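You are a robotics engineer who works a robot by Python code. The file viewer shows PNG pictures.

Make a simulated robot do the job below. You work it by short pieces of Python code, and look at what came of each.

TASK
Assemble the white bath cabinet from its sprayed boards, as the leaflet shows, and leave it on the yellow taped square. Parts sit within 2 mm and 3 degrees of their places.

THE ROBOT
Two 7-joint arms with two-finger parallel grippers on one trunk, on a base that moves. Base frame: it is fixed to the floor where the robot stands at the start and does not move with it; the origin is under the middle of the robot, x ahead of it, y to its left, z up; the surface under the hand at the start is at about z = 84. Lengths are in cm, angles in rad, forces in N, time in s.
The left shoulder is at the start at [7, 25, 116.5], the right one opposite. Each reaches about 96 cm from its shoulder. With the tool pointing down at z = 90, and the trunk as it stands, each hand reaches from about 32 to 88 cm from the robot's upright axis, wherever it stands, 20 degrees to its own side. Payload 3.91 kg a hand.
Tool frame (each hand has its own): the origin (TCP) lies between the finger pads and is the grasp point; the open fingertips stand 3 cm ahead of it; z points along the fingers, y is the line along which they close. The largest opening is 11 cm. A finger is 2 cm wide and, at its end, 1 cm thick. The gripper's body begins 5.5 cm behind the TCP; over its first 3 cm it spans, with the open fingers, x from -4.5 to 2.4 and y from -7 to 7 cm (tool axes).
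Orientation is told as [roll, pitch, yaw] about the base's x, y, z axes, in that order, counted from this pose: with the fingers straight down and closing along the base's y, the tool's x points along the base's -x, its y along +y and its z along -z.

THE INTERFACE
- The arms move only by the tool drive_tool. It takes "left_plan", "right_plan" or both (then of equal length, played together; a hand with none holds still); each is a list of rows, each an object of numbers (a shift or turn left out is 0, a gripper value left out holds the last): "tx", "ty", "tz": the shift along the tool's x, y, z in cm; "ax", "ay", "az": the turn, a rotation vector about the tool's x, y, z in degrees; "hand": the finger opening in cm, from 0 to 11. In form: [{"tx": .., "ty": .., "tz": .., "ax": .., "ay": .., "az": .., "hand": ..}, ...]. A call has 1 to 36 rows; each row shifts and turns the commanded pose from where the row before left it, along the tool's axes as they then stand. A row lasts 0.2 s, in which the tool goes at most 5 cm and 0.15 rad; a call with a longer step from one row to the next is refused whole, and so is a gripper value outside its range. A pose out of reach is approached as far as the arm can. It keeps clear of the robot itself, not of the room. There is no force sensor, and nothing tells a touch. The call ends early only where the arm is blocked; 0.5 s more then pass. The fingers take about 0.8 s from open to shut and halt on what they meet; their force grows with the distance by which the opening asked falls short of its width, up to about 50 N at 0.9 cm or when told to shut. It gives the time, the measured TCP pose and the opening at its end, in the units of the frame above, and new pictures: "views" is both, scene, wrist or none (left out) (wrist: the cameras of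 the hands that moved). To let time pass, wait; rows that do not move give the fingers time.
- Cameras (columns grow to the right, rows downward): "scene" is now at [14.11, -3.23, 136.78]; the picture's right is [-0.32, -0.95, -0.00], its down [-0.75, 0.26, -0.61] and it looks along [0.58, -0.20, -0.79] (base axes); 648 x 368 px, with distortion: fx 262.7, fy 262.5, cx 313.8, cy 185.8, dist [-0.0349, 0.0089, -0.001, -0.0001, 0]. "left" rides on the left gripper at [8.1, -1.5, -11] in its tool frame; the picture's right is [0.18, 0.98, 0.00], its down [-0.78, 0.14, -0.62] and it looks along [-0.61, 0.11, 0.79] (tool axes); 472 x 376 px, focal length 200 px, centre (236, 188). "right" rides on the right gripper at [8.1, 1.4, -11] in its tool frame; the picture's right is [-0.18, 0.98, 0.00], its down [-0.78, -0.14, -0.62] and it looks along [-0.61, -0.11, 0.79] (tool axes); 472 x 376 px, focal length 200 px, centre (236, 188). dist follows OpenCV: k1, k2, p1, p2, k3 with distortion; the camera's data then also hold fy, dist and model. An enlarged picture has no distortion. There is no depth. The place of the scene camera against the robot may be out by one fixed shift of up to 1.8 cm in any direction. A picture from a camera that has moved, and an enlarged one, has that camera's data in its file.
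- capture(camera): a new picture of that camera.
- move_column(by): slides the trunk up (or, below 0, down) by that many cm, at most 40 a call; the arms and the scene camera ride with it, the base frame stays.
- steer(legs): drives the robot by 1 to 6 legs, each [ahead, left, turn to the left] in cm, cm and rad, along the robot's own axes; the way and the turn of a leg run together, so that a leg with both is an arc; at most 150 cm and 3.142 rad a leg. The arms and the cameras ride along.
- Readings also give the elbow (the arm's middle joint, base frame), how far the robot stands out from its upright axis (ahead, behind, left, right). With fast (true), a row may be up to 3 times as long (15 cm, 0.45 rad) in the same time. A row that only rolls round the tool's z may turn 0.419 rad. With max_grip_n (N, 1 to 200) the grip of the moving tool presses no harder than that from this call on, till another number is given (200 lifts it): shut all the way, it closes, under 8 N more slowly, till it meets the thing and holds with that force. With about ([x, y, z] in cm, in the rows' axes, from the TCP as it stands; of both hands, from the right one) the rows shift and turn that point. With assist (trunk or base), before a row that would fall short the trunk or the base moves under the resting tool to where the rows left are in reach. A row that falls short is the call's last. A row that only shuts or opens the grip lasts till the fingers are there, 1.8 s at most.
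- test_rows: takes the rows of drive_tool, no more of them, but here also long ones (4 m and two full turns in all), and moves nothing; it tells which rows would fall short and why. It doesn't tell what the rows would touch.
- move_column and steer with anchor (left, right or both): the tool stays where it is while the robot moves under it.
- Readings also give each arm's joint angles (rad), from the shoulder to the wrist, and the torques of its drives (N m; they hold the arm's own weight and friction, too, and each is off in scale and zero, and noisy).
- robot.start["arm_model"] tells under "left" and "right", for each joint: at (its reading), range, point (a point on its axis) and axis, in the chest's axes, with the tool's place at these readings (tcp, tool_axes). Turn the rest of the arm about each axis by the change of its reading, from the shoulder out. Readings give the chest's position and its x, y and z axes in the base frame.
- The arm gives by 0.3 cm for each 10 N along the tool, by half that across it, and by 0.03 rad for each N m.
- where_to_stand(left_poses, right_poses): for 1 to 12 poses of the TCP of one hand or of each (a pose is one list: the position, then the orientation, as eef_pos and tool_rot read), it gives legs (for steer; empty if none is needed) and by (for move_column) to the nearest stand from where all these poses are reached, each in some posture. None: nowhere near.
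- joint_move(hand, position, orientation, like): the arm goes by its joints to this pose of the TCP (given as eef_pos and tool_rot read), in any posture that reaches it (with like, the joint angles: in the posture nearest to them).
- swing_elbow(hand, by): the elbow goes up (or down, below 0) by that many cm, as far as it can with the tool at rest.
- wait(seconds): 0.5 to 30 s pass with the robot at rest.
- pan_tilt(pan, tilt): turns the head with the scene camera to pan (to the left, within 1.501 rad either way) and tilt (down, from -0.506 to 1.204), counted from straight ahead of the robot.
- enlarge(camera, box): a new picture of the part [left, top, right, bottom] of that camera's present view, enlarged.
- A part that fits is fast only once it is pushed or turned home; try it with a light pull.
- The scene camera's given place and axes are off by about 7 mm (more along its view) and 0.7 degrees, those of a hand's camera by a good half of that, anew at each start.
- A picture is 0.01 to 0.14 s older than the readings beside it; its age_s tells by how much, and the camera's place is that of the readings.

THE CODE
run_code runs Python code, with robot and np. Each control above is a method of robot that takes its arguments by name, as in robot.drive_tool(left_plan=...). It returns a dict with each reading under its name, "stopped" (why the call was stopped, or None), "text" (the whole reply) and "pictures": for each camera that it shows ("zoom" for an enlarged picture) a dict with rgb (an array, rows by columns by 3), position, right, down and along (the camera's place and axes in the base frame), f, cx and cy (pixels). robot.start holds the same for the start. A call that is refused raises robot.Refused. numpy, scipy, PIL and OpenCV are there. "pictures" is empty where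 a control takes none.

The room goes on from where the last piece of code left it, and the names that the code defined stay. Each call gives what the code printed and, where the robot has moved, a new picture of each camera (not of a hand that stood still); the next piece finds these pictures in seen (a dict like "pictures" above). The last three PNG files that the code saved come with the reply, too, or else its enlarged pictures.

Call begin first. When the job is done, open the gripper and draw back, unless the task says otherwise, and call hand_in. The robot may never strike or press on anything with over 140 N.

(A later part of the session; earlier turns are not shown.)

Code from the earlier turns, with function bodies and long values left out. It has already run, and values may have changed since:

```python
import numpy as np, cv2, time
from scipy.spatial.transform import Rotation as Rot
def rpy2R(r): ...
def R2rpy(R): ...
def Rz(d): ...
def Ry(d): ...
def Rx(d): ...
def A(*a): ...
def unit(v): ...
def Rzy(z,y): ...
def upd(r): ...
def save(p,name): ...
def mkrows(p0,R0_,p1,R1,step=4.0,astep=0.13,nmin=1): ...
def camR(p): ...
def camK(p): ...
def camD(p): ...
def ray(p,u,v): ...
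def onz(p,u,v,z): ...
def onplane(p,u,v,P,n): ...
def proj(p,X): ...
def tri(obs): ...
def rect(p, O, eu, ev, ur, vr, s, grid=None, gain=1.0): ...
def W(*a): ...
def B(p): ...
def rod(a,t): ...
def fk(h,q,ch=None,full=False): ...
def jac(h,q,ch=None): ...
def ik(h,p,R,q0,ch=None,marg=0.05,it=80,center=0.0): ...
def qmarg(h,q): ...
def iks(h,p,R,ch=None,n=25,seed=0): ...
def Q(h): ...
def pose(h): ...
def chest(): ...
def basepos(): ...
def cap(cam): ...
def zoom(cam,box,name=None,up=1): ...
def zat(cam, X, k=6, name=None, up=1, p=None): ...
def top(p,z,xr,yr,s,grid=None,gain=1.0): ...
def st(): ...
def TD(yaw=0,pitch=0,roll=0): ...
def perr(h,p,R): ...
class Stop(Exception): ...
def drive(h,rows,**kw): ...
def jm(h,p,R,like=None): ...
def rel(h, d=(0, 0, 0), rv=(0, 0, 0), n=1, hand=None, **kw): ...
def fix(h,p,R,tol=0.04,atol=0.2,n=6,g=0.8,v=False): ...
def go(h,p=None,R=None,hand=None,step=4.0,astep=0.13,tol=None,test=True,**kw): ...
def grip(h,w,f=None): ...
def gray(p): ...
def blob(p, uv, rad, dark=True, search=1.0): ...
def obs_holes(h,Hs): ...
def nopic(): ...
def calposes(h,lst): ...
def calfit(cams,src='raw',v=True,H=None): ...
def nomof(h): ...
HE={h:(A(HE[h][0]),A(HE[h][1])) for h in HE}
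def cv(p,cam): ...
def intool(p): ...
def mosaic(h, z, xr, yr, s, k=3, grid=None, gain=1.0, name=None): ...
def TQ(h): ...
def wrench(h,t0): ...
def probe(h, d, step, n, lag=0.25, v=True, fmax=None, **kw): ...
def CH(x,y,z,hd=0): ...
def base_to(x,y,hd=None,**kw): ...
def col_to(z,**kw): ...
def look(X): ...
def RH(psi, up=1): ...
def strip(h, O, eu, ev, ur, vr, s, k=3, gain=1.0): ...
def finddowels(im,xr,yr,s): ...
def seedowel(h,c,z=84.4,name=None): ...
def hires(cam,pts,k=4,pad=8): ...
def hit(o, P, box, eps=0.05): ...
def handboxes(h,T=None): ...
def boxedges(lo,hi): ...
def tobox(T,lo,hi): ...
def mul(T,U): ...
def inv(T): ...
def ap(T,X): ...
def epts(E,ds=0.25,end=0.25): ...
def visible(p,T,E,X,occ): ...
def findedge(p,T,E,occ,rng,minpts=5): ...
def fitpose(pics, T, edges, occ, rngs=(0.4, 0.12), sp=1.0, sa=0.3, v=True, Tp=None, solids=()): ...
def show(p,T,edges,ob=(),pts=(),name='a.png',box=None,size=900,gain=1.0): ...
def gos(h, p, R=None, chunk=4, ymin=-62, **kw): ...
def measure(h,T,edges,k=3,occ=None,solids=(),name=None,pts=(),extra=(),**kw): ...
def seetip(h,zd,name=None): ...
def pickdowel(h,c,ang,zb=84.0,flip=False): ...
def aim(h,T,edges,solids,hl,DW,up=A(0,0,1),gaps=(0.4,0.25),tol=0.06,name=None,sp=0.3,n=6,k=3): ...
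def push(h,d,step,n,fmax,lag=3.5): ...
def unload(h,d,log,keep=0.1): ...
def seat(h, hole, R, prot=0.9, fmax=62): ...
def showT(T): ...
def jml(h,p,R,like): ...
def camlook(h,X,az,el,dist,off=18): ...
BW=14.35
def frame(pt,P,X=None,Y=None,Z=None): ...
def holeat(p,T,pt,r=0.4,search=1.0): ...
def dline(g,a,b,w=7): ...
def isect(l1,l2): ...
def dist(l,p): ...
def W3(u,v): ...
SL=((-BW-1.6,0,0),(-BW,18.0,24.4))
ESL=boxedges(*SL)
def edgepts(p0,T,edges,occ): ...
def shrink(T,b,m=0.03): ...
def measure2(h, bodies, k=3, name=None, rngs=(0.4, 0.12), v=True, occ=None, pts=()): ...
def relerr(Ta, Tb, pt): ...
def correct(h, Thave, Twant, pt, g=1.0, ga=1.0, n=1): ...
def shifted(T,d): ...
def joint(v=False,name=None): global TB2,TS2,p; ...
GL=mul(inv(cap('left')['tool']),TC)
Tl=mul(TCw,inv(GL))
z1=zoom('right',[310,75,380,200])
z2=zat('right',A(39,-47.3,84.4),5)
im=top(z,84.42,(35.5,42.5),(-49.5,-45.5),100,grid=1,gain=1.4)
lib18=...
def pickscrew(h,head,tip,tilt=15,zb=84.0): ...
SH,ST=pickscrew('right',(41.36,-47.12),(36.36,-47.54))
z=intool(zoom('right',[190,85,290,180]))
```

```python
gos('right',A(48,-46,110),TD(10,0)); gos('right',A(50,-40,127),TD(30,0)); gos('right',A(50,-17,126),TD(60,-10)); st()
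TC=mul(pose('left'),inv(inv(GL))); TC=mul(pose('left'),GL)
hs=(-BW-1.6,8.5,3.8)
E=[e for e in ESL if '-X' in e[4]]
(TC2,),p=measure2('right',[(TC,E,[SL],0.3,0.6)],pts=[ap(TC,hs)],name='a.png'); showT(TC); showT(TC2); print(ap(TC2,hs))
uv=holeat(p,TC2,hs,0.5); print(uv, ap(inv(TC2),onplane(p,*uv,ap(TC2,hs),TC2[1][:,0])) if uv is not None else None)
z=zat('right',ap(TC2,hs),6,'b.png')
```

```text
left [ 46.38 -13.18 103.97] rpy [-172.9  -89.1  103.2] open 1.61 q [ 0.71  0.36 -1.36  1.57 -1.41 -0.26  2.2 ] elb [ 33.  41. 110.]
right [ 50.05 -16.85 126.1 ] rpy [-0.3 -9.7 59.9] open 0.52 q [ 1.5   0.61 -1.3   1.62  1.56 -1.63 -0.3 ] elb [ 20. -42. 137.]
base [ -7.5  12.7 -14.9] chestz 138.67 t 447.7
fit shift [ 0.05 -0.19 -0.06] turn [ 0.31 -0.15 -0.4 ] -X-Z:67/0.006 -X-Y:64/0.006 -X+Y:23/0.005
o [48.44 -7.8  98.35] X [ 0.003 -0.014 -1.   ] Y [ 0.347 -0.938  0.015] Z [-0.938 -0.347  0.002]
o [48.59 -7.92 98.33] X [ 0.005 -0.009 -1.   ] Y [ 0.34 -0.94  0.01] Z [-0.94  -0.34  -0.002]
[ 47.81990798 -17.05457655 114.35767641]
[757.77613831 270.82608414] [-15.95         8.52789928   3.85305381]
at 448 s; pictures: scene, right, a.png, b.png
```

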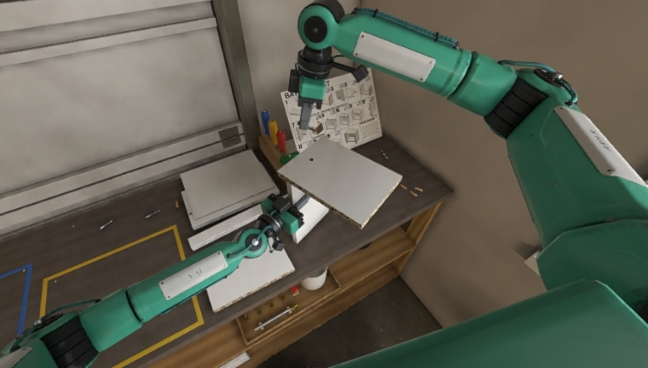

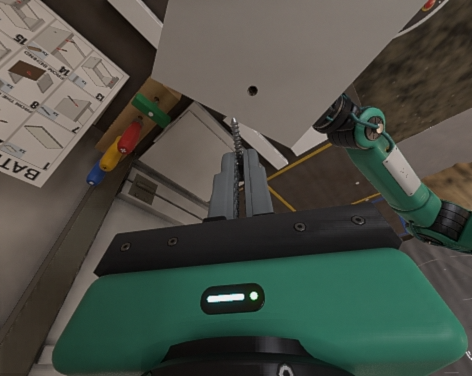

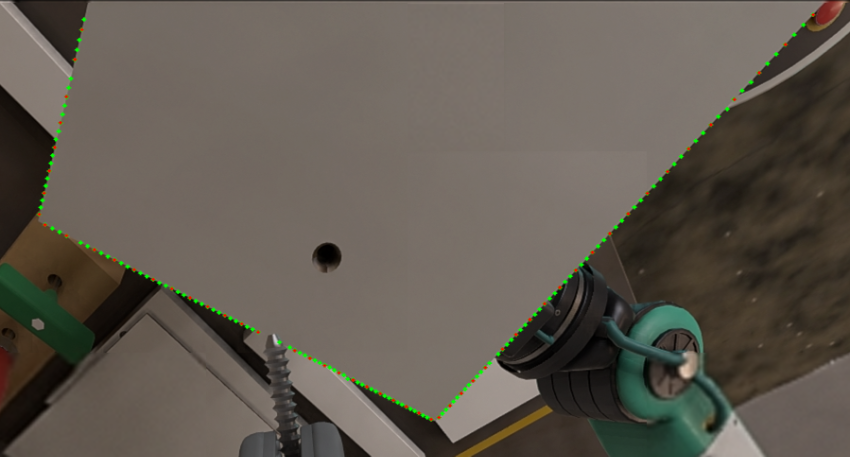

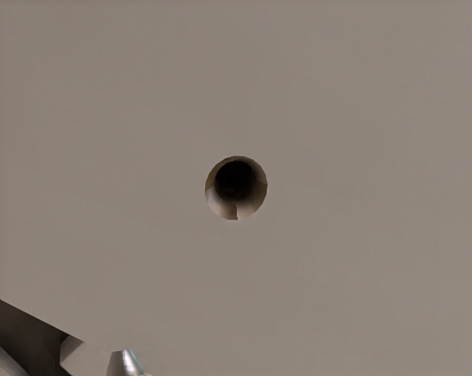

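```python
hole=onplane(p,*uv,ap(TC2,hs),TC2[1][:,0]); ax=unit(ST-SH); tl=np.degrees(np.arctan2(ax[2],ax[0])); RS=TD(92,-(90-tl)); print(hole,RS@ax)
P=hole+A(0,0,7)-RS@ST
print([(q.round(2).tolist(),round(qmarg('right',q),2),fk('right',q,None,True)[2][3].round()) for q in iks('right',P,RS,n=10)[:3]])
gos('right',P+A(0,-3,3),TD(85,-40)); gos('right',P,RS); gos('right',hole+A(0,0,2)-RS@ST,RS,step=2); print(fix('right',hole+A(0,0,0.5)-RS@ST,RS,tol=0.08)); st()
z1=zat('scene',hole,8); z2=zat('right',hole,4); save(np.hstack([z1['rgb'],z2['rgb'][:372]]),'a.png')
```

```text
[ 47.77952039 -17.09886972 114.35786167] [-1.05018897e-17  2.51662853e-16 -1.00000000e+00]
[([0.9, 0.6, -0.59, 1.39, 2.15, -1.59, -1.19], 0.41, array([ 14., -41., 119.])), ([1.96, 0.63, -2.48, 1.39, -2.81, -1.27, -2.08], 0.05, array([ 17., -43., 150.]))]
(array([-0.02506303,  0.04353612, -0.04930968]), array([-0.03315907,  0.06633667,  0.04091189]))
left [ 46.4  -13.22 103.96] rpy [-169.5  -89.    99.6] open 1.61 q [ 0.71  0.36 -1.35  1.57 -1.4  -0.26  2.19] elb [ 33.  41. 110.]
right [ 47.92 -19.78 119.09] rpy [  0.2 -72.9  91.8] open 0.52 q [ 0.96  0.7  -0.89  1.36  2.32 -1.44 -1.4 ] elb [ 12. -44. 121.]
base [ -7.5  12.7 -14.9] chestz 138.39 t 457.3
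at 457 s; pictures: scene, right, a.png
```

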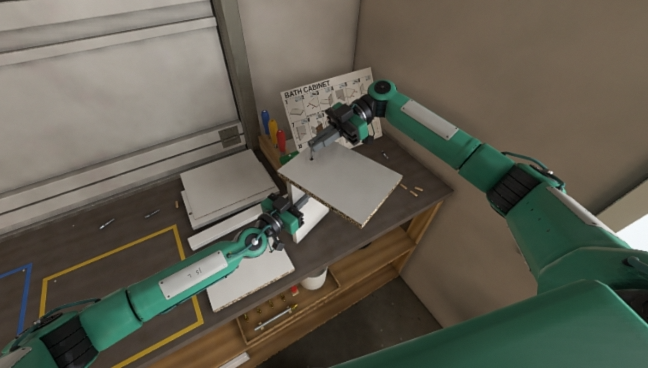

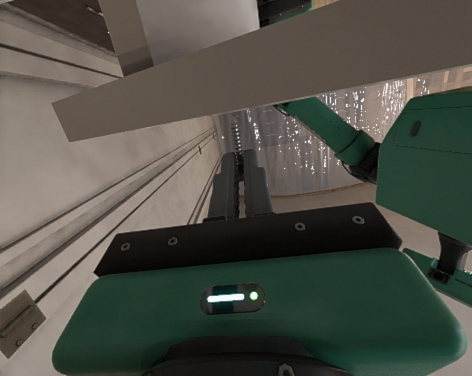

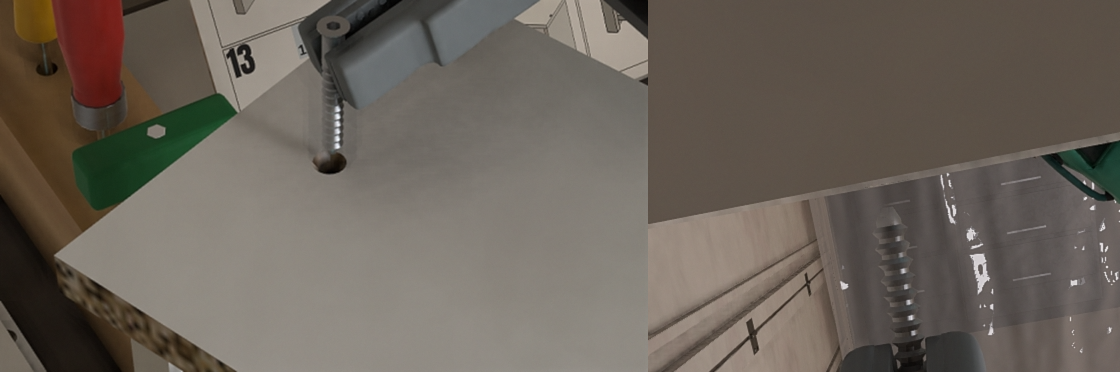

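```python
log=push('right',(0,0,-1),0.25,12,9,lag=0.45)
print('tip depth',hole[2]-ap(pose('right'),ST)[2])
z1=zat('scene',hole,8,'a.png')
```

```text
push 0.19/1 0.48/1 0.75/0 0.90/1 1.16/1 1.33/0 1.68/1 1.76/1 2.06/2 2.27/6 2.30/12
tip depth 1.820700081199817
at 464 s; pictures: scene, right, a.png
```

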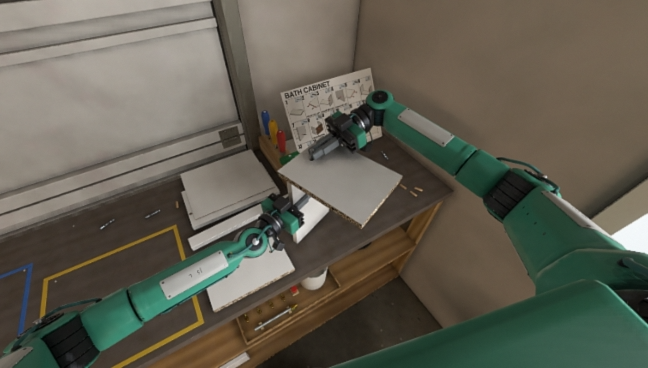

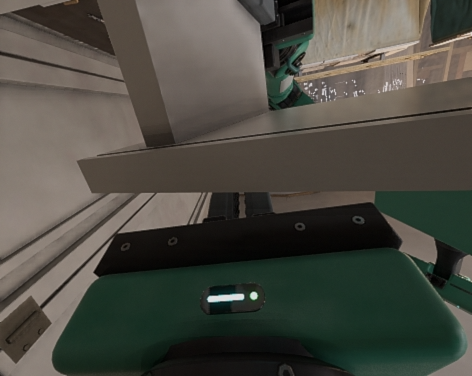

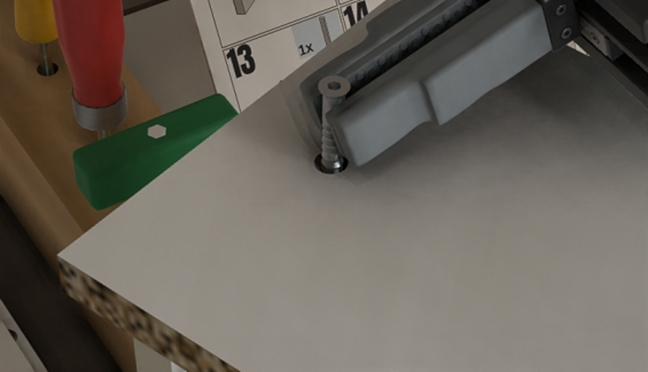

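```python
unload('right',(0,0,-1),log); grip('right',2.5); rel('right',-RS[:,2]*3+A(0,0,1),n=2); rel('right',(0,0,7),n=2)
gos('right',hole+A(2,-2,14),TD(60,-30)); R=TD(30,15); gos('right',hole+A(0,0,3.2)+A(0,0,21)-R@HE['right'][0],R,hand=6); st()
z=zat('right',hole+A(0,0,3.2),6); a=top(z,hole[2]+3.2,(hole[0]-1,hole[0]+1),(hole[1]-1,hole[1]+1),200,gain=1.3)
gos('right',A(62,-24,122),TD(0,0)); 
b=mosaic('right',99.5,(62,80),(-32,-12),22,grid=2,k=3,name='b.png'); save(a,'a.png'); st()
```

```text
left [ 46.41 -13.17 104.05] rpy [-171.   -89.   101.1] open 1.61 q [ 0.71  0.36 -1.36  1.57 -1.4  -0.26  2.18] elb [ 33.  41. 110.]
right [ 53.08 -15.62 125.35] rpy [-0.2 15.  29.7] open 5.98 q [ 1.68  0.35 -1.61  1.26  1.71 -1.86  0.14] elb [ 26. -34. 143.]
base [ -7.5  12.7 -14.9] chestz 138.57 t 473.2
left [ 46.51 -13.13 103.77] rpy [-164.7  -89.    95. ] open 1.61 q [ 0.71  0.36 -1.35  1.57 -1.41 -0.26  2.2 ] elb [ 33.  41. 110.]
right [ 61.96 -24.15 122.08] rpy [ 0.   0.3 -0.3] open 5.98 q [ 1.64  0.36 -1.63  0.98  1.64 -1.58  0.35] elb [ 26. -35. 141.]
base [ -7.5  12.7 -14.9] chestz 138.58 t 475.6
at 476 s; pictures: scene, right, b.png, a.png
```

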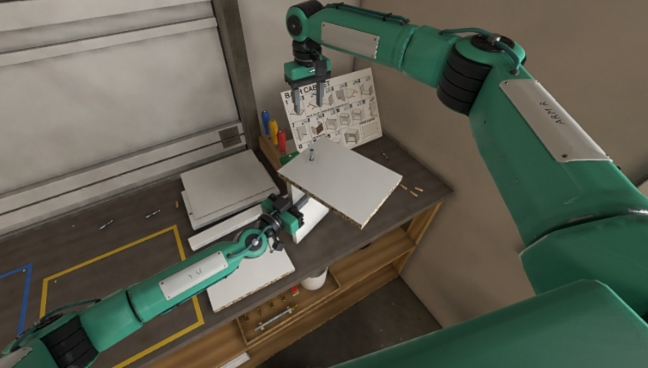

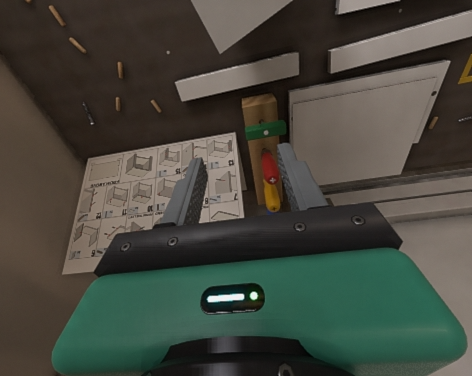

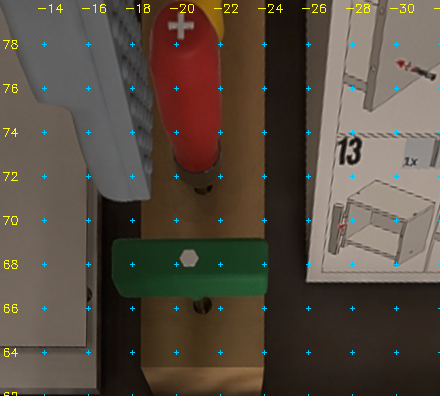

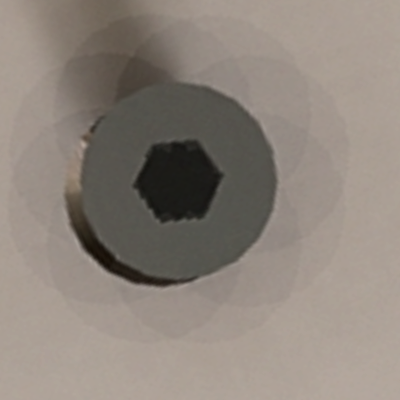

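```python
z1=zat('right',A(68.5,-20.6,99),4)
gos('right',A(66,-36,112),TD(60,-20),hand=9); st()
z2=zat('right',A(69,-20.6,98),3.2)
save(np.hstack([z1['rgb'],z2['rgb']]),'a.png')
```

```text
left [ 46.48 -13.15 103.76] rpy [-167.6  -89.    97.7] open 1.61 q [ 0.7   0.36 -1.35  1.56 -1.44 -0.25  2.22] elb [ 33.  41. 110.]
right [ 66.   -35.97 112.18] rpy [ -0.2 -20.2  60.2] open 9.06 q [ 1.42  0.36 -1.41  0.49  1.74 -1.36 -1.23] elb [ 26. -34. 134.]
base [ -7.5  12.7 -14.9] chestz 138.86 t 480.5
at 481 s; pictures: scene, right, left, a.png
```

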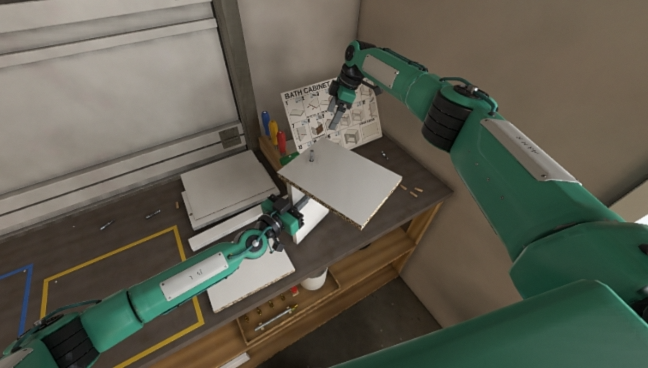

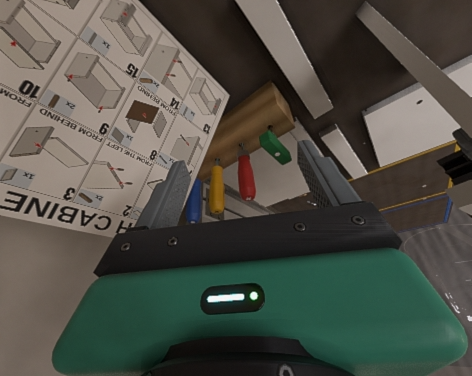

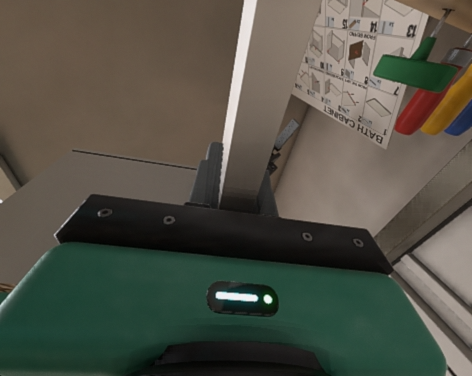

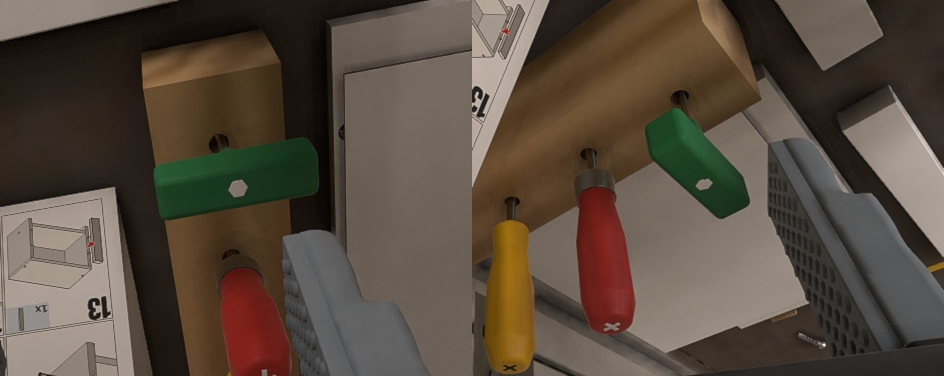

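```python
KT,e=tri([(z1,238,188),(z2,704-472,184.5)]); print('key top',KT,e)
KH,e=tri([(z1,219,144),(z2,680-472,98)]); print('rack hole',KH,e)
print('red top',tri([(z1,269,378),(z2,612-472,327)]),'red hole',tri([(z1,232,257),(z2,589-472,155)]))
save(np.hstack([top(z,KT[2],(KT[0]-3,KT[0]+3),(KT[1]-5,KT[1]+5),45,grid=1,gain=1.4) for z in (z1,z2)]),'a.png')
```

```text
key top [ 69.2117695  -20.417262    97.46174678] [0.038, 0.038]
rack hole [ 69.41743557 -20.753021    90.88429252] [0.041, 0.041]
red top (array([ 76.06782863, -20.28740963, 103.36858556]), [0.048, 0.048]) red hole (array([ 76.22858159, -20.75445008,  90.89984362]), [0.068, 0.068])
at 481 s; pictures: a.png
```

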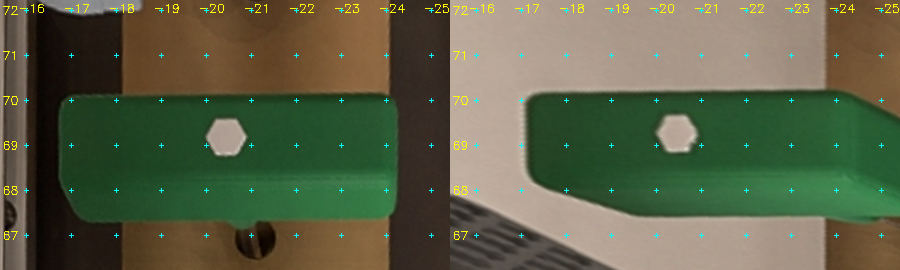

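```python
PLw=(Tl[0].copy(),Tl[1].copy())
gos('right',A(62,-36,124),TD(10,0))
go('left',PLw[0]+A(0,0,4.5),PLw[1],step=1.5); go('left',PLw[0]+A(0,30,4.5),Rz(15)@PLw[1],step=2.5)
base_to(-0.5,10,-12); st()
gos('right',A(69.2,-20.4,106),TD(0),hand=9.6); 
go('right',A(69.2,-20.42,101),TD(0),tol=0.1)
z1=zat('right',KT,3); save(top(z1,KT[2],(KT[0]-3,KT[0]+3),(KT[1]-6,KT[1]+6),45,grid=1,gain=1.4),'a.png'); st()
```

```text
left [ 53.38  16.7  108.33] rpy [-11.  -89.7 -41. ] open 1.61 q [ 0.53  1.07 -1.28  2.07 -1.44 -0.47  2.32] elb [ 30.  64. 121.]
right [ 71.76 -34.95 123.76] rpy [ 0.1  0.1 13.2] open 9.06 q [ 1.64  0.43 -1.61  0.77  1.63 -1.6  -0.1 ] elb [ 34. -38. 142.]
base [ -1.   10.4 -12. ] chestz 139.03 t 491.9
left [ 53.43  16.9  108.25] rpy [-10.8 -89.8 -41.1] open 1.61 q [ 0.52  1.07 -1.28  2.07 -1.45 -0.47  2.33] elb [ 29.  64. 122.]
right [ 69.15 -20.43 100.84] rpy [ 0.2 -0.1  0.4] open 9.63 q [ 1.35  0.31 -1.69  0.93  1.51 -1.29  0.43] elb [ 36. -34. 131.]
base [ -1.   10.4 -12. ] chestz 139.19 t 500.4
at 500 s; pictures: scene, right, left, a.png
```

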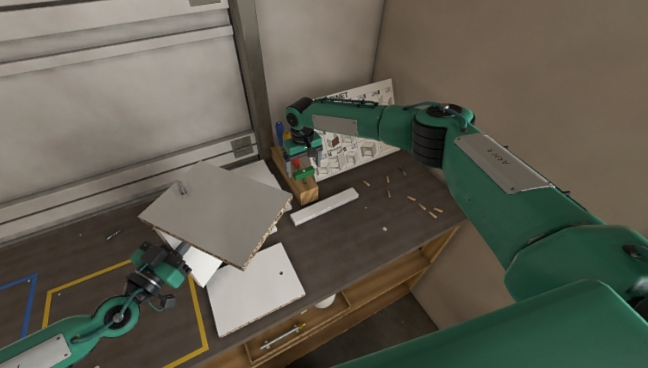

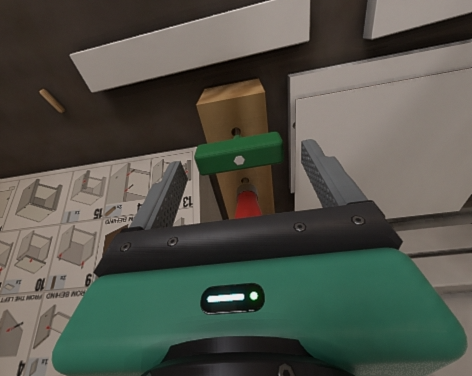

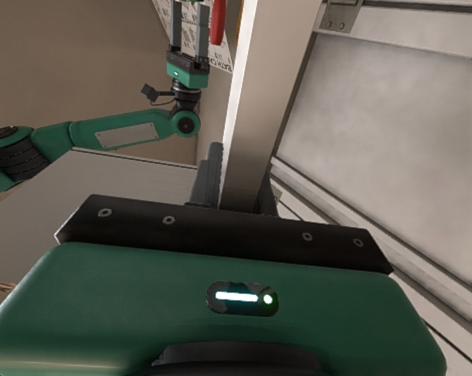

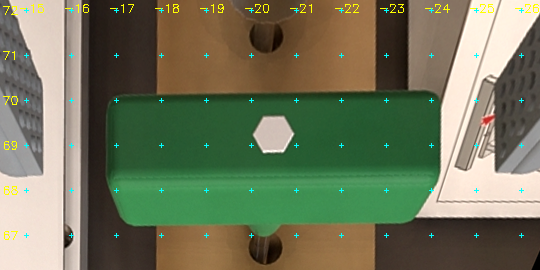

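```python
KP=A(69.26,-20.5,97.3)
go('right',KP+A(0,0,1),TD(0.5),step=1.5); print(fix('right',KP,TD(0.5),tol=0.07,atol=0.3))
print(grip('right',0)); KG=cap('right')['tool']; print(KG[0])
t0=TQ('right'); go('right',KP+A(0,0,3),TD(0.5),step=1); print(wrench('right',t0).round(1)); go('right',KP+A(0,0,11),TD(0.5),step=2)
gos('right',A(60,-21,113),TD(0)); st()
zl=zat('left',pose('right')[0]-A(0,0,6),3.5); zr=zoom('right',[185,75,290,165])
save(np.hstack([zl['rgb'],zr['rgb']]),'a.png')
```

```text
(array([ 0.05821823, -0.00966652, -0.08      ]), array([-0.11599029,  0.17094648, -0.06473106]))
7.56
[ 69.2784094  -20.5229388   97.42794486]
[ 1.5 -0.8  1.4]
left [ 53.43  16.72 108.16] rpy [-11.3 -89.8 -40.8] open 1.61 q [ 0.52  1.06 -1.28  2.06 -1.47 -0.47  2.34] elb [ 29.  64. 121.]
right [ 60.14 -21.23 112.66] rpy [-0.2  0.2  0.4] open 7.56 q [ 1.5   0.58 -1.66  1.48  1.52 -1.44  0.68] elb [ 30. -43. 137.]
base [ -1.   10.4 -12. ] chestz 139.44 t 510.2
at 511 s; pictures: scene, right, left, a.png
```

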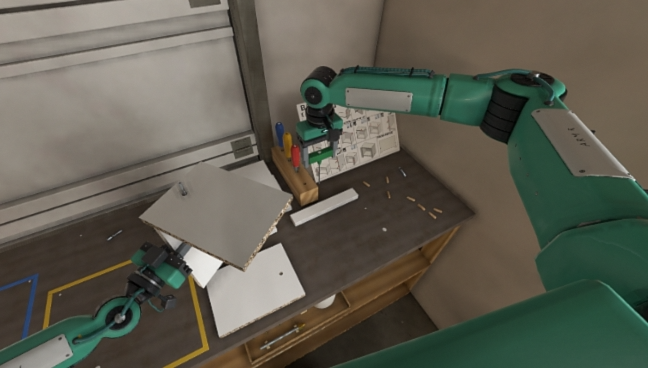

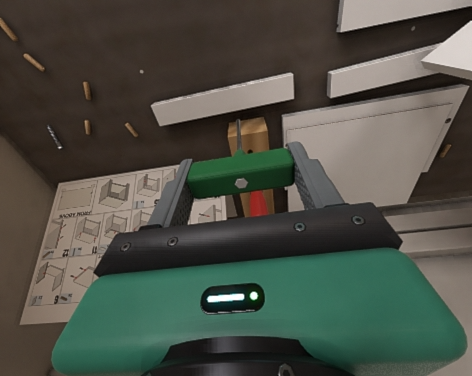

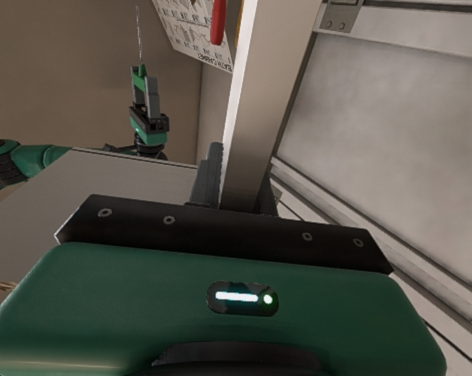

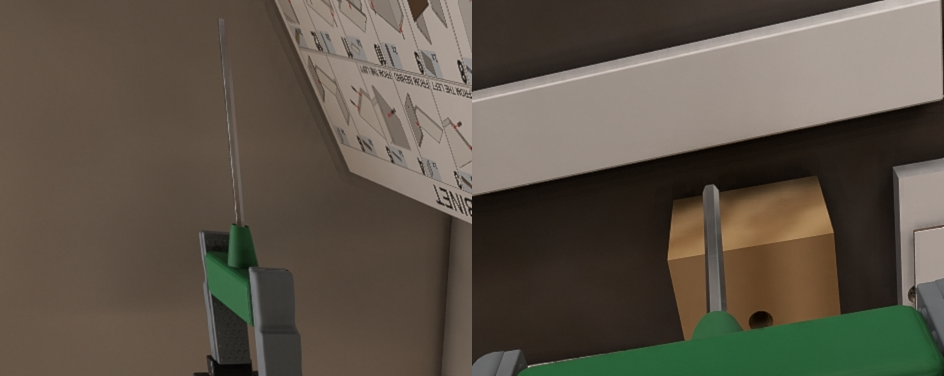

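```python
X,e=tri([(zl,221,18),(zr,239,189)]); print(X,e,ap(inv(zr['tool']),X))
zr=zat('right',X,8); zm=zat('right',ap(zr['tool'],(0,0,0)),8)
ims=[zr['rgb'],zm['rgb']]; ZL=[]
Xt=ap(inv(zr['tool']),X)
for yaw in (0,180,90):
    gos('right',A(55,-14,122),TD(yaw)); T_=cap('right')['tool']; z=zat('left',ap(T_,Xt),8); ZL.append((T_,z)); ims.append(z['rgb'][88:288,136:336])
save(np.hstack(ims[:2]),'a.png'); save(cv2.resize(np.hstack(ims[2:]),None,fx=2,fy=2,interpolation=cv2.INTER_CUBIC),'b.png'); st()
```

```text
[ 60.16766457 -21.43556357  99.86487326] [0.026, 0.026] [-0.09403222 -0.16550364 12.94202099]
right hand would fall short: row 20, 21, 22, 23, 24, 25 (row 20: joint 3, 7 at its end (1 is at the shoulder); short by 0.1 cm and 0.105 rad; another posture of the arm reaches the last pose; with assist the robot looks for a place from which the rows are in reach)
Traceback (most recent call last):
  File "code73", line 6, in <module>
    gos('right',A(55,-14,122),TD(yaw)); T_=cap('right')['tool']; z=zat('left',ap(T_,Xt),8); ZL.append((T_,z)); ims.append(z['rgb'][88:288,136:336])
    ~~~^^^^^^^^^^^^^^^^^^^^^^^^^^^^^^^
Stop: reach
at 512 s; pictures: scene, right, left, 1053_zoom.png, 1055_zoom.png, 1060_zoom.png
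```

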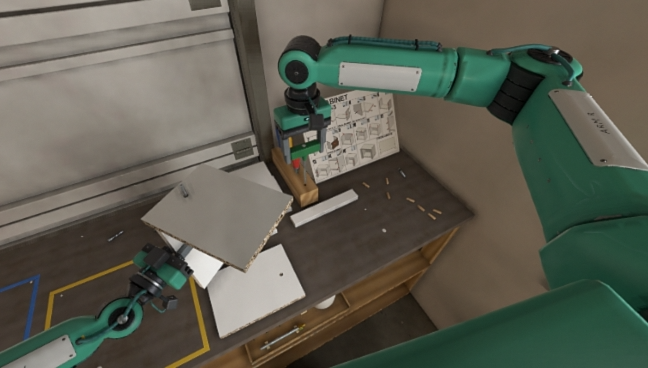

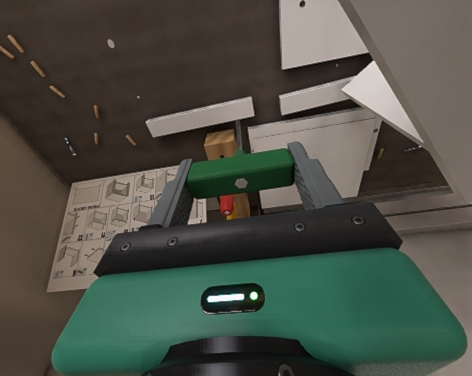

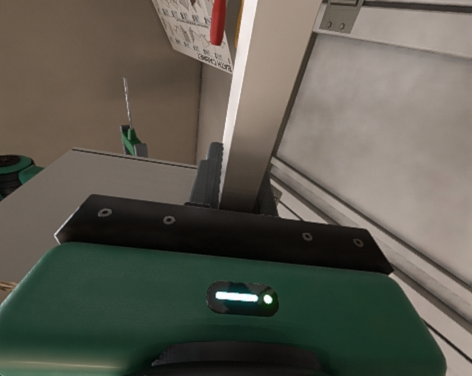

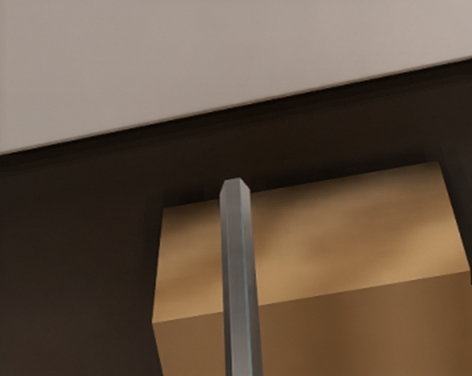

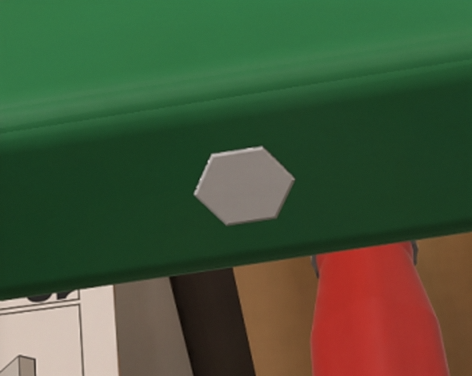

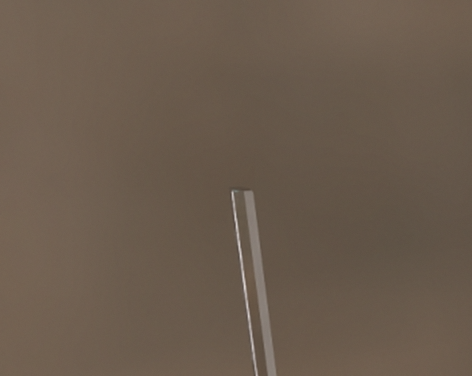

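```python
zt=intool(zr); cand=[]
for T_,z,uv in [(zr['tool'],zl,(221,18)),(ZL[0][0],ZL[0][1],(242,190))]:
    q=dict(z); Ti=inv(T_); q['position']=ap(Ti,z['position']); q['right'],q['down'],q['along']=[Ti[1]@z[k] for k in('right','down','along')]
    cand.append(tri([(zt,235,191.5),(q,*uv)])); print(cand[-1])
zk=np.mean([c[0][2] for c in cand]); KTIP=onz(zt,235,191.5,zk); KTOP=onz(intool(zm),244,186,-0.03); print(KTIP,KTOP,np.degrees(unit(KTIP-KTOP)))
gos('right',A(56,-24,131),TD(0)); col_to(144)
go('left',PLw[0]+A(0,15,8),Rz(8)@PLw[1],step=2.5); go('left',PLw[0]+A(0,0,5),PLw[1],step=2.5); go('left',PLw[0]+A(0,0,0.7),PLw[1],step=2,tol=0.1)
log=push('left',(0,0,-1),0.15,12,12,lag=0.3)
gos('right',A(48,-17,135),TD(0)); st(); look(A(48,-17,118))
z=zat('right',A(48,-17,117.5),6,'a.png')
```

```text
(array([-0.13198185, -0.19162439, 12.93348162]), [0.004, 0.004])
(array([-0.16621435, -0.18001974, 12.91909622]), [0.035, 0.035])
[-0.13335292 -0.19016732 12.92628892] [ 0.03240667  0.07365614 -0.03      ] [-0.73281633 -1.16635264 57.2792192 ]
push 0.09/-0 0.25/-1 0.34/3 0.35/3 0.54/5 0.42/11
left [ 46.51 -13.31 104.16] rpy [-178.8  -88.8  108.6] open 1.61 q [ 0.59  0.36 -1.42  1.6  -1.61 -0.32  2.28] elb [ 35.  41. 112.]
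right [ 48.3  -16.83 134.92] rpy [-0.2  0.1  0.3] open 7.56 q [ 1.74  0.71 -1.51  1.89  1.75 -1.7   0.98] elb [ 26. -46. 149.]
base [ -1.   10.4 -12. ] chestz 143.66 t 527.0
at 528 s; pictures: scene, right, left, a.png
```

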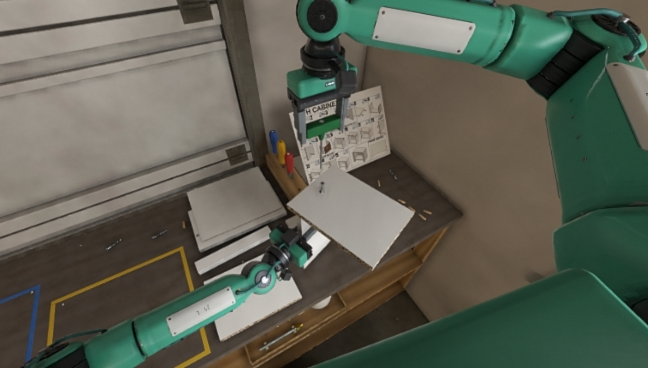

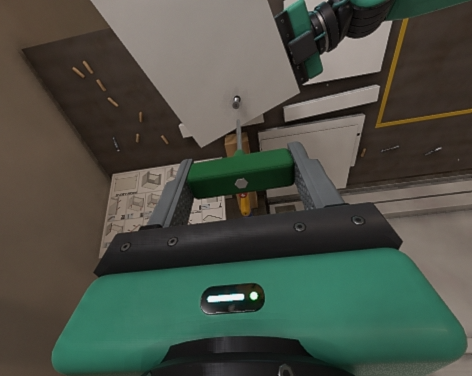

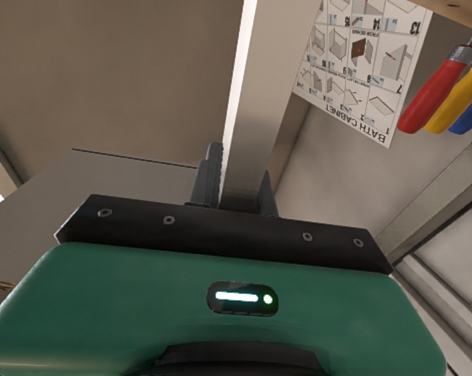

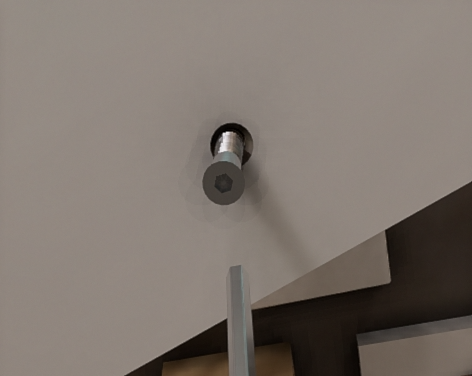

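```python
lib19=r'''
def seesocket(h,X,k=6,rng=0.5,name=None,KT=None):
    # centre and corner angle of a hex socket whose head top is near X (on the level plane through X)
    z=zat(h,X,k); s=100; w=rng+0.75; im=top(z,X[2],(X[0]-w,X[0]+w),(X[1]-w,X[1]+w),s); g=cv2.GaussianBlur(np.log(im.astype(np.float32).mean(2)+15),(0,0),1.2)
    ok=np.ones(g.shape,np.float32)
    if KT is not None:   # mask the key's shaft
        m=np.zeros(z['rgb'].shape[:2],np.uint8); a=proj(z,ap(z['tool'],KT[0])); b=proj(z,ap(z['tool'],KT[0]+unit(KT[1]-KT[0])*6)); r=int(0.27*z['f']/25)
        cv2.line(m,tuple(a.round().astype(int)),tuple(b.round().astype(int)),255,2*r+2); q=dict(z); q['rgb']=np.dstack([m]*3); ok=(top(q,X[2],(X[0]-w,X[0]+w),(X[1]-w,X[1]+w),s)[...,0]<60).astype(np.float32)
    gx=cv2.Sobel(g,cv2.CV_32F,1,0,ksize=3)/8*ok; gy=cv2.Sobel(g,cv2.CV_32F,0,1,ksize=3)/8*ok; mag=np.hypot(gx,gy); c=np.minimum(mag,0.04)/np.maximum(mag,1e-6); gx*=c; gy*=c
    n=int(rng*s); C=int(round(w*s)); 
    def sh(G,dx,dy): return cv2.getRectSubPix(G,(2*n+1,2*n+1),(C+dx,C+dy))
    circ=np.mean([np.abs(sh(gx,50*np.cos(t),50*np.sin(t))*np.cos(t)+sh(gy,50*np.cos(t),50*np.sin(t))*np.sin(t)) for t in np.linspace(0,2*np.pi,48,endpoint=False)],0); best=(-9,); sc=[]
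    for a in range(0,60,3):
        hx=0
        for j in range(6):
            t=np.radians(a+30+60*j); nx,ny=np.cos(t),np.sin(t)
            for u in(-8,-4,0,4,8): hx=hx+(sh(gx,20*nx-u*ny,20*ny+u*nx)*nx+sh(gy,20*nx-u*ny,20*ny+u*nx)*ny)/30
        tot=np.abs(hx)+circ; i=np.unravel_index(tot.argmax(),tot.shape); sc.append(np.abs(hx))
        if tot[i]>best[0]: best=(tot[i],i,circ[i])
    i=best[1]; v=np.array([x[i] for x in sc]); ph=np.angle((v*np.exp(1j*np.radians(np.arange(0,60,3)*6))).sum()); a=np.degrees(ph)/6
    Xc=A(X[0]-(i[0]-n)/s,X[1]-(i[1]-n)/s,X[2]); ang=(-90-a)%60    # bench angle of a corner
    if name is not None:
        im=np.clip(im*1.4,0,255).astype(np.uint8)
        for j in range(6): t=np.radians(a+60*j); cv2.circle(im,(int(round(C+i[1]-n+23*np.cos(t))),int(round(C+i[0]-n+23*np.sin(t)))),1,(255,255,0),-1)
        name.append(im)
    return Xc,ang,(round(float(best[0]-best[2]),3),round(float(best[2]),3)),z
def keypose(tip,yaw,axis=A(0,0,-1)):
    # tool pose that has the key's tip at tip and its shaft along axis
    R=TD(yaw); a=R@unit(KTIP-KTOP); v=np.cross(a,axis); R=Rot.from_rotvec(v/max(1e-9,np.linalg.norm(v))*np.arcsin(np.linalg.norm(v))).as_matrix()@R
    return A(tip)-R@KTIP,R
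def keyrows(poses):
    rows=[]
    for a,b in zip(poses[:-1],poses[1:]): rows+=mkrows(*a,*b,5,0.149)
    return rows
'''
open('lib.py','a').write(lib19); exec(lib19)
E=[e for e in ESL if '-X' in e[4]]
(TC2,),p=measure2('right',[(mul(pose('left'),GL),E,[SL],0.3,0.8)],occ=handboxes('left')+handboxes('right')+[(ap(pose('right'),(0,0,1)),pose('right')[1],A(1.2,4,1.5))]); showT(TC2); showT(mul(pose('left'),GL))
print(ap(TC2,[(BW,0,3),(BW,16.8,3),(BW,0,4.6),(BW,16.8,4.6)]).round(2)); print(ap(TC2,hs))
ims=[]; o1=seesocket('right',ap(TC2,hs)+A(0,0,3.2),name=ims); print(o1[:3])
gos('right',A(48,-17,135),TD(90)); gos('right',A(48,-17,135),TD(170)); o2=seesocket('right',ap(TC2,hs)+A(0,0,3.2),name=ims); print(o2[:3])
print(tri([(o[3],*proj(o[3],o[0])) for o in (o1,o2)])); save(np.hstack(ims),'a.png'); st()
```

```text
fit shift [-0.01 -0.15 -0.28] turn [ 0.89  0.09 -0.07] -X-Z:70/0.005 -X-Y:44/0.004 -X+Y:85/0.002
o [48.59 -7.86 98.43] X [ 0.004 -0.002 -1.   ] Y [ 0.338 -0.941  0.004] Z [-0.941 -0.338 -0.003]
o [48.61 -7.95 98.53] X [ 0.006 -0.018 -1.   ] Y [ 0.34  -0.94   0.019] Z [-0.941 -0.34   0.   ]
[[ 45.83  -8.9   84.07]
 [ 51.52 -24.71  84.13]
 [ 44.33  -9.44  84.06]
 [ 50.01 -25.25  84.12]]
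[ 47.82361981 -17.10647289 114.39357276]
(array([ 47.80361981, -17.26647289, 117.59357276]), np.float64(38.31387778043397), (0.039, 0.037))
(array([ 47.88361981, -17.31647289, 117.59357276]), np.float64(36.5667727404408), (0.04, 0.039))
(array([ 47.8430616 , -17.28948856, 117.4373607 ]), [0.013, 0.013])
left [ 46.49 -13.31 104.14] rpy [-179.9  -88.8  109.5] open 1.61 q [ 0.58  0.35 -1.41  1.59 -1.63 -0.32  2.29] elb [ 35.  41. 112.]
right [ 47.74 -17.1  134.86] rpy [  0.4  -0.3 170.1] open 7.56 q [ 1.64  0.71 -1.38  1.91  1.7  -1.79 -1.96] elb [ 27. -46. 146.]
base [ -1.   10.4 -12. ] chestz 143.77 t 536.5
at 537 s; pictures: scene, right, a.png
```

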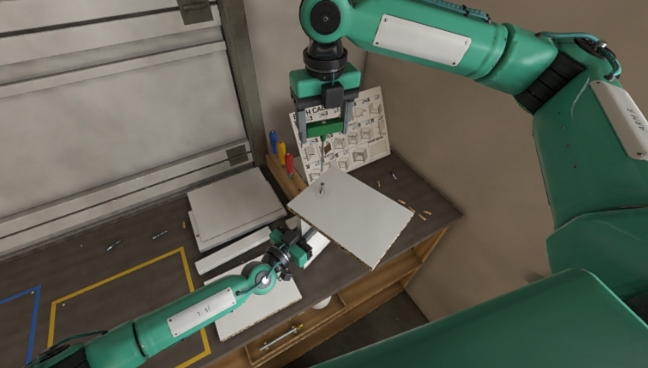

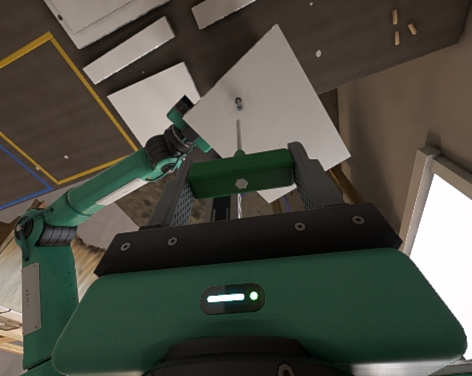

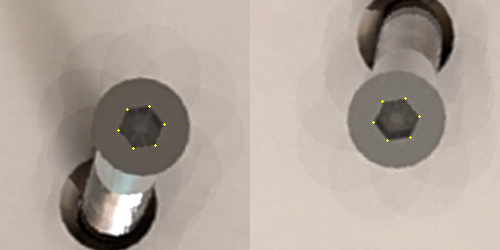

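```python
lib20=r'''
def servo(h,X,gap=0.3,tol=0.045,n=8,ims=None,v=True):
    X=A(X)
    for i in range(n):
        Xs,ang,sc,z=seesocket(h,X,rng=0.3,KT=(KTIP,KTOP),name=ims); d=Xs+A(0,0,gap)-ap(z['tool'],KTIP); X=Xs
        if v: print('servo',d.round(2),round(ang),sc)
        if np.hypot(d[0],d[1])<tol and abs(d[2])<0.15: break
        if i<n-1: rel(h,d*(1 if np.linalg.norm(d)>0.25 else 0.6))
    return X,ang,d
'''
open('lib.py','a').write(lib20); exec(lib20)
HD=A(47.84,-17.29,117.44); yaw=187.4
go('right',*keypose(HD+A(0,0,1.5),yaw)); go('right',*keypose(HD+A(0,0,0.5),yaw),tol=0.1)
ims=[]; HD,ang,d=servo('right',HD,ims=ims)
save(np.hstack(ims[-4:]),'a.png'); z=zat('scene',HD,10,'b.png')
```

```text
servo [-0.05  0.   -0.31] 34 (0.019, 0.031)
servo [ 0.07 -0.01  0.07] 33 (0.018, 0.031)
servo [ 0.06 -0.03  0.07] 33 (0.017, 0.031)
servo [-0.04 -0.09 -0.09] 41 (0.017, 0.031)
servo [-0.03 -0.04 -0.01] 40 (0.012, 0.029)
servo [-0.   -0.01 -0.03] 42 (0.015, 0.032)
at 542 s; pictures: scene, right, left, a.png, b.png
```

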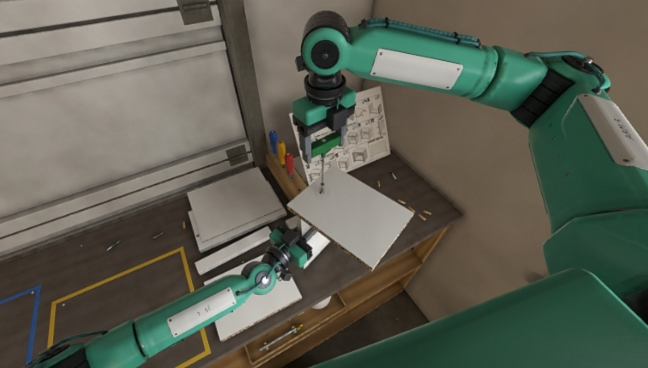

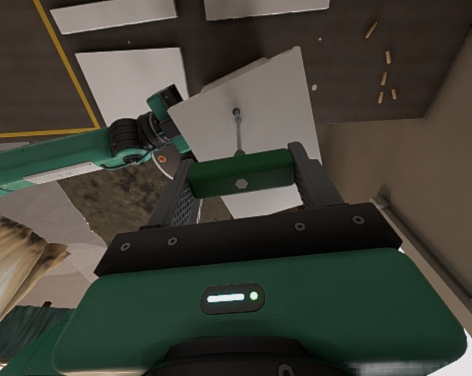

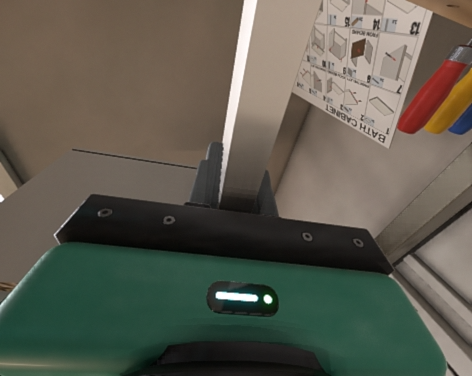

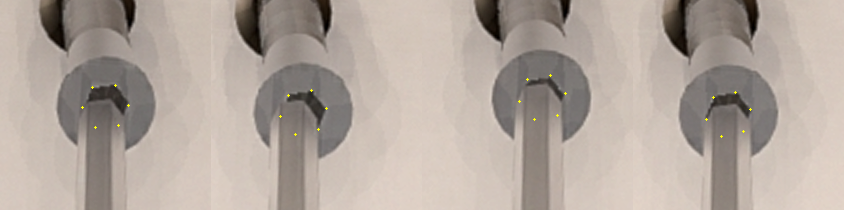

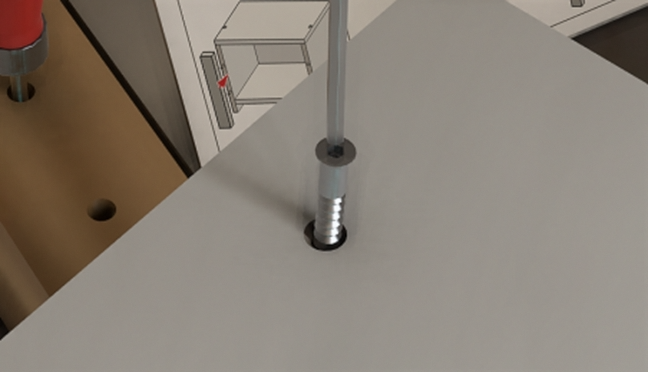

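```python
log=push('right',(0,0,-1),0.15,10,10,lag=0.4)
print('tip',ap(cap('right')['tool'],KTIP)-HD)
z1=zat('scene',HD,12); z2=zat('right',HD,8); save(np.hstack([z1['rgb'][:,150:500],z2['rgb'][:372,60:410]]),'a.png')
```

```text
push 0.25/-0 0.37/-0 0.50/-0 0.64/-0 0.61/0 0.62/6 0.62/8
tip [-0.00124447  0.00178411 -0.34928909]
at 546 s; pictures: scene, right, left, a.png
```

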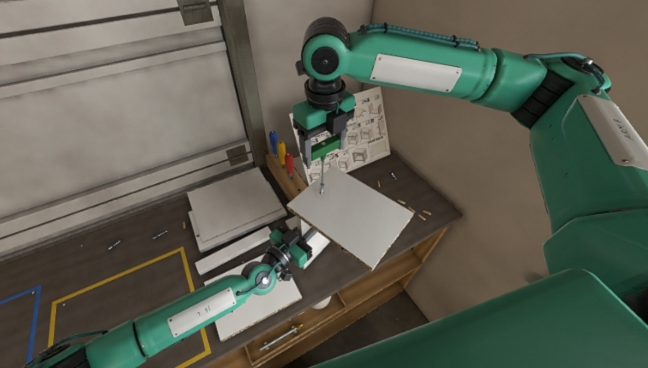

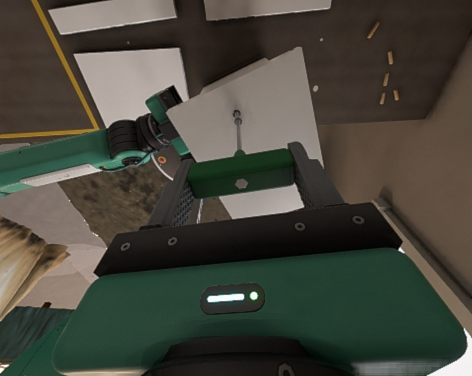

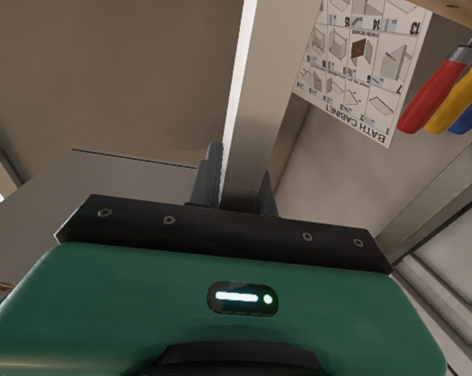

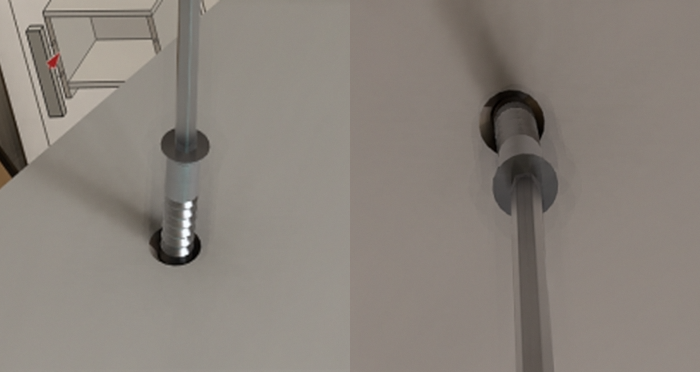

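```python
lib21=r'''
KOFF=A(0,0.07,0)
def turnrows(deg,feed=0.0,step=8.4):
    a=unit(KTIP-KTOP); c=KTIP-KOFF; n=int(np.ceil(abs(deg)/step)); d=deg/n; R=Rot.from_rotvec(np.radians(d)*a).as_matrix(); t=c-R@c+a*feed/n
    return [dict(tx=float(t[0]),ty=float(t[1]),tz=float(t[2]),ax=float(d*a[0]),ay=float(d*a[1]),az=float(d*a[2])) for i in range(n)]
def yawof(h): R=pose(h)[1]; return np.degrees(np.arctan2(-R[1,0],-R[0,0]))
def kstate(h,t0=None):
    T=cap(h)['tool']; a=T[1]@unit(KTIP-KTOP); print('tip',ap(T,KTIP-KOFF).round(2),'lean',np.degrees(a[:2]).round(1),'yaw %.1f q7 %.2f tq7 %.2f'%(yawof(h),Q(h)[6],TQ(h)[6]))
'''
open('lib.py','a').write(lib21); exec(lib21)
rel('right',(0,0.15,0)); kstate('right'); ims=[]
for i in range(3):
    drive('right',turnrows(90,0.075)); kstate('right'); z1=zat('scene',HD,12); ims.append(z1['rgb'][:,220:440])
save(np.hstack(ims),'a.png')
```

```text
tip [ 47.89 -17.07 116.93] lean [ 0.2 -0.1] yaw -172.7 q7 -2.25 tq7 0.03
tip [ 47.8  -17.19 116.98] lean [ 0.4 -0.2] yaw 97.9 q7 -0.70 tq7 0.18
tip [ 47.8  -17.17 116.95] lean [ 0.2 -0.6] yaw 7.7 q7 0.86 tq7 0.20
tip [ 47.78 -17.13 116.86] lean [ 0.2 -0.6] yaw -81.8 q7 2.44 tq7 0.21
at 555 s; pictures: scene, right, left, a.png
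```

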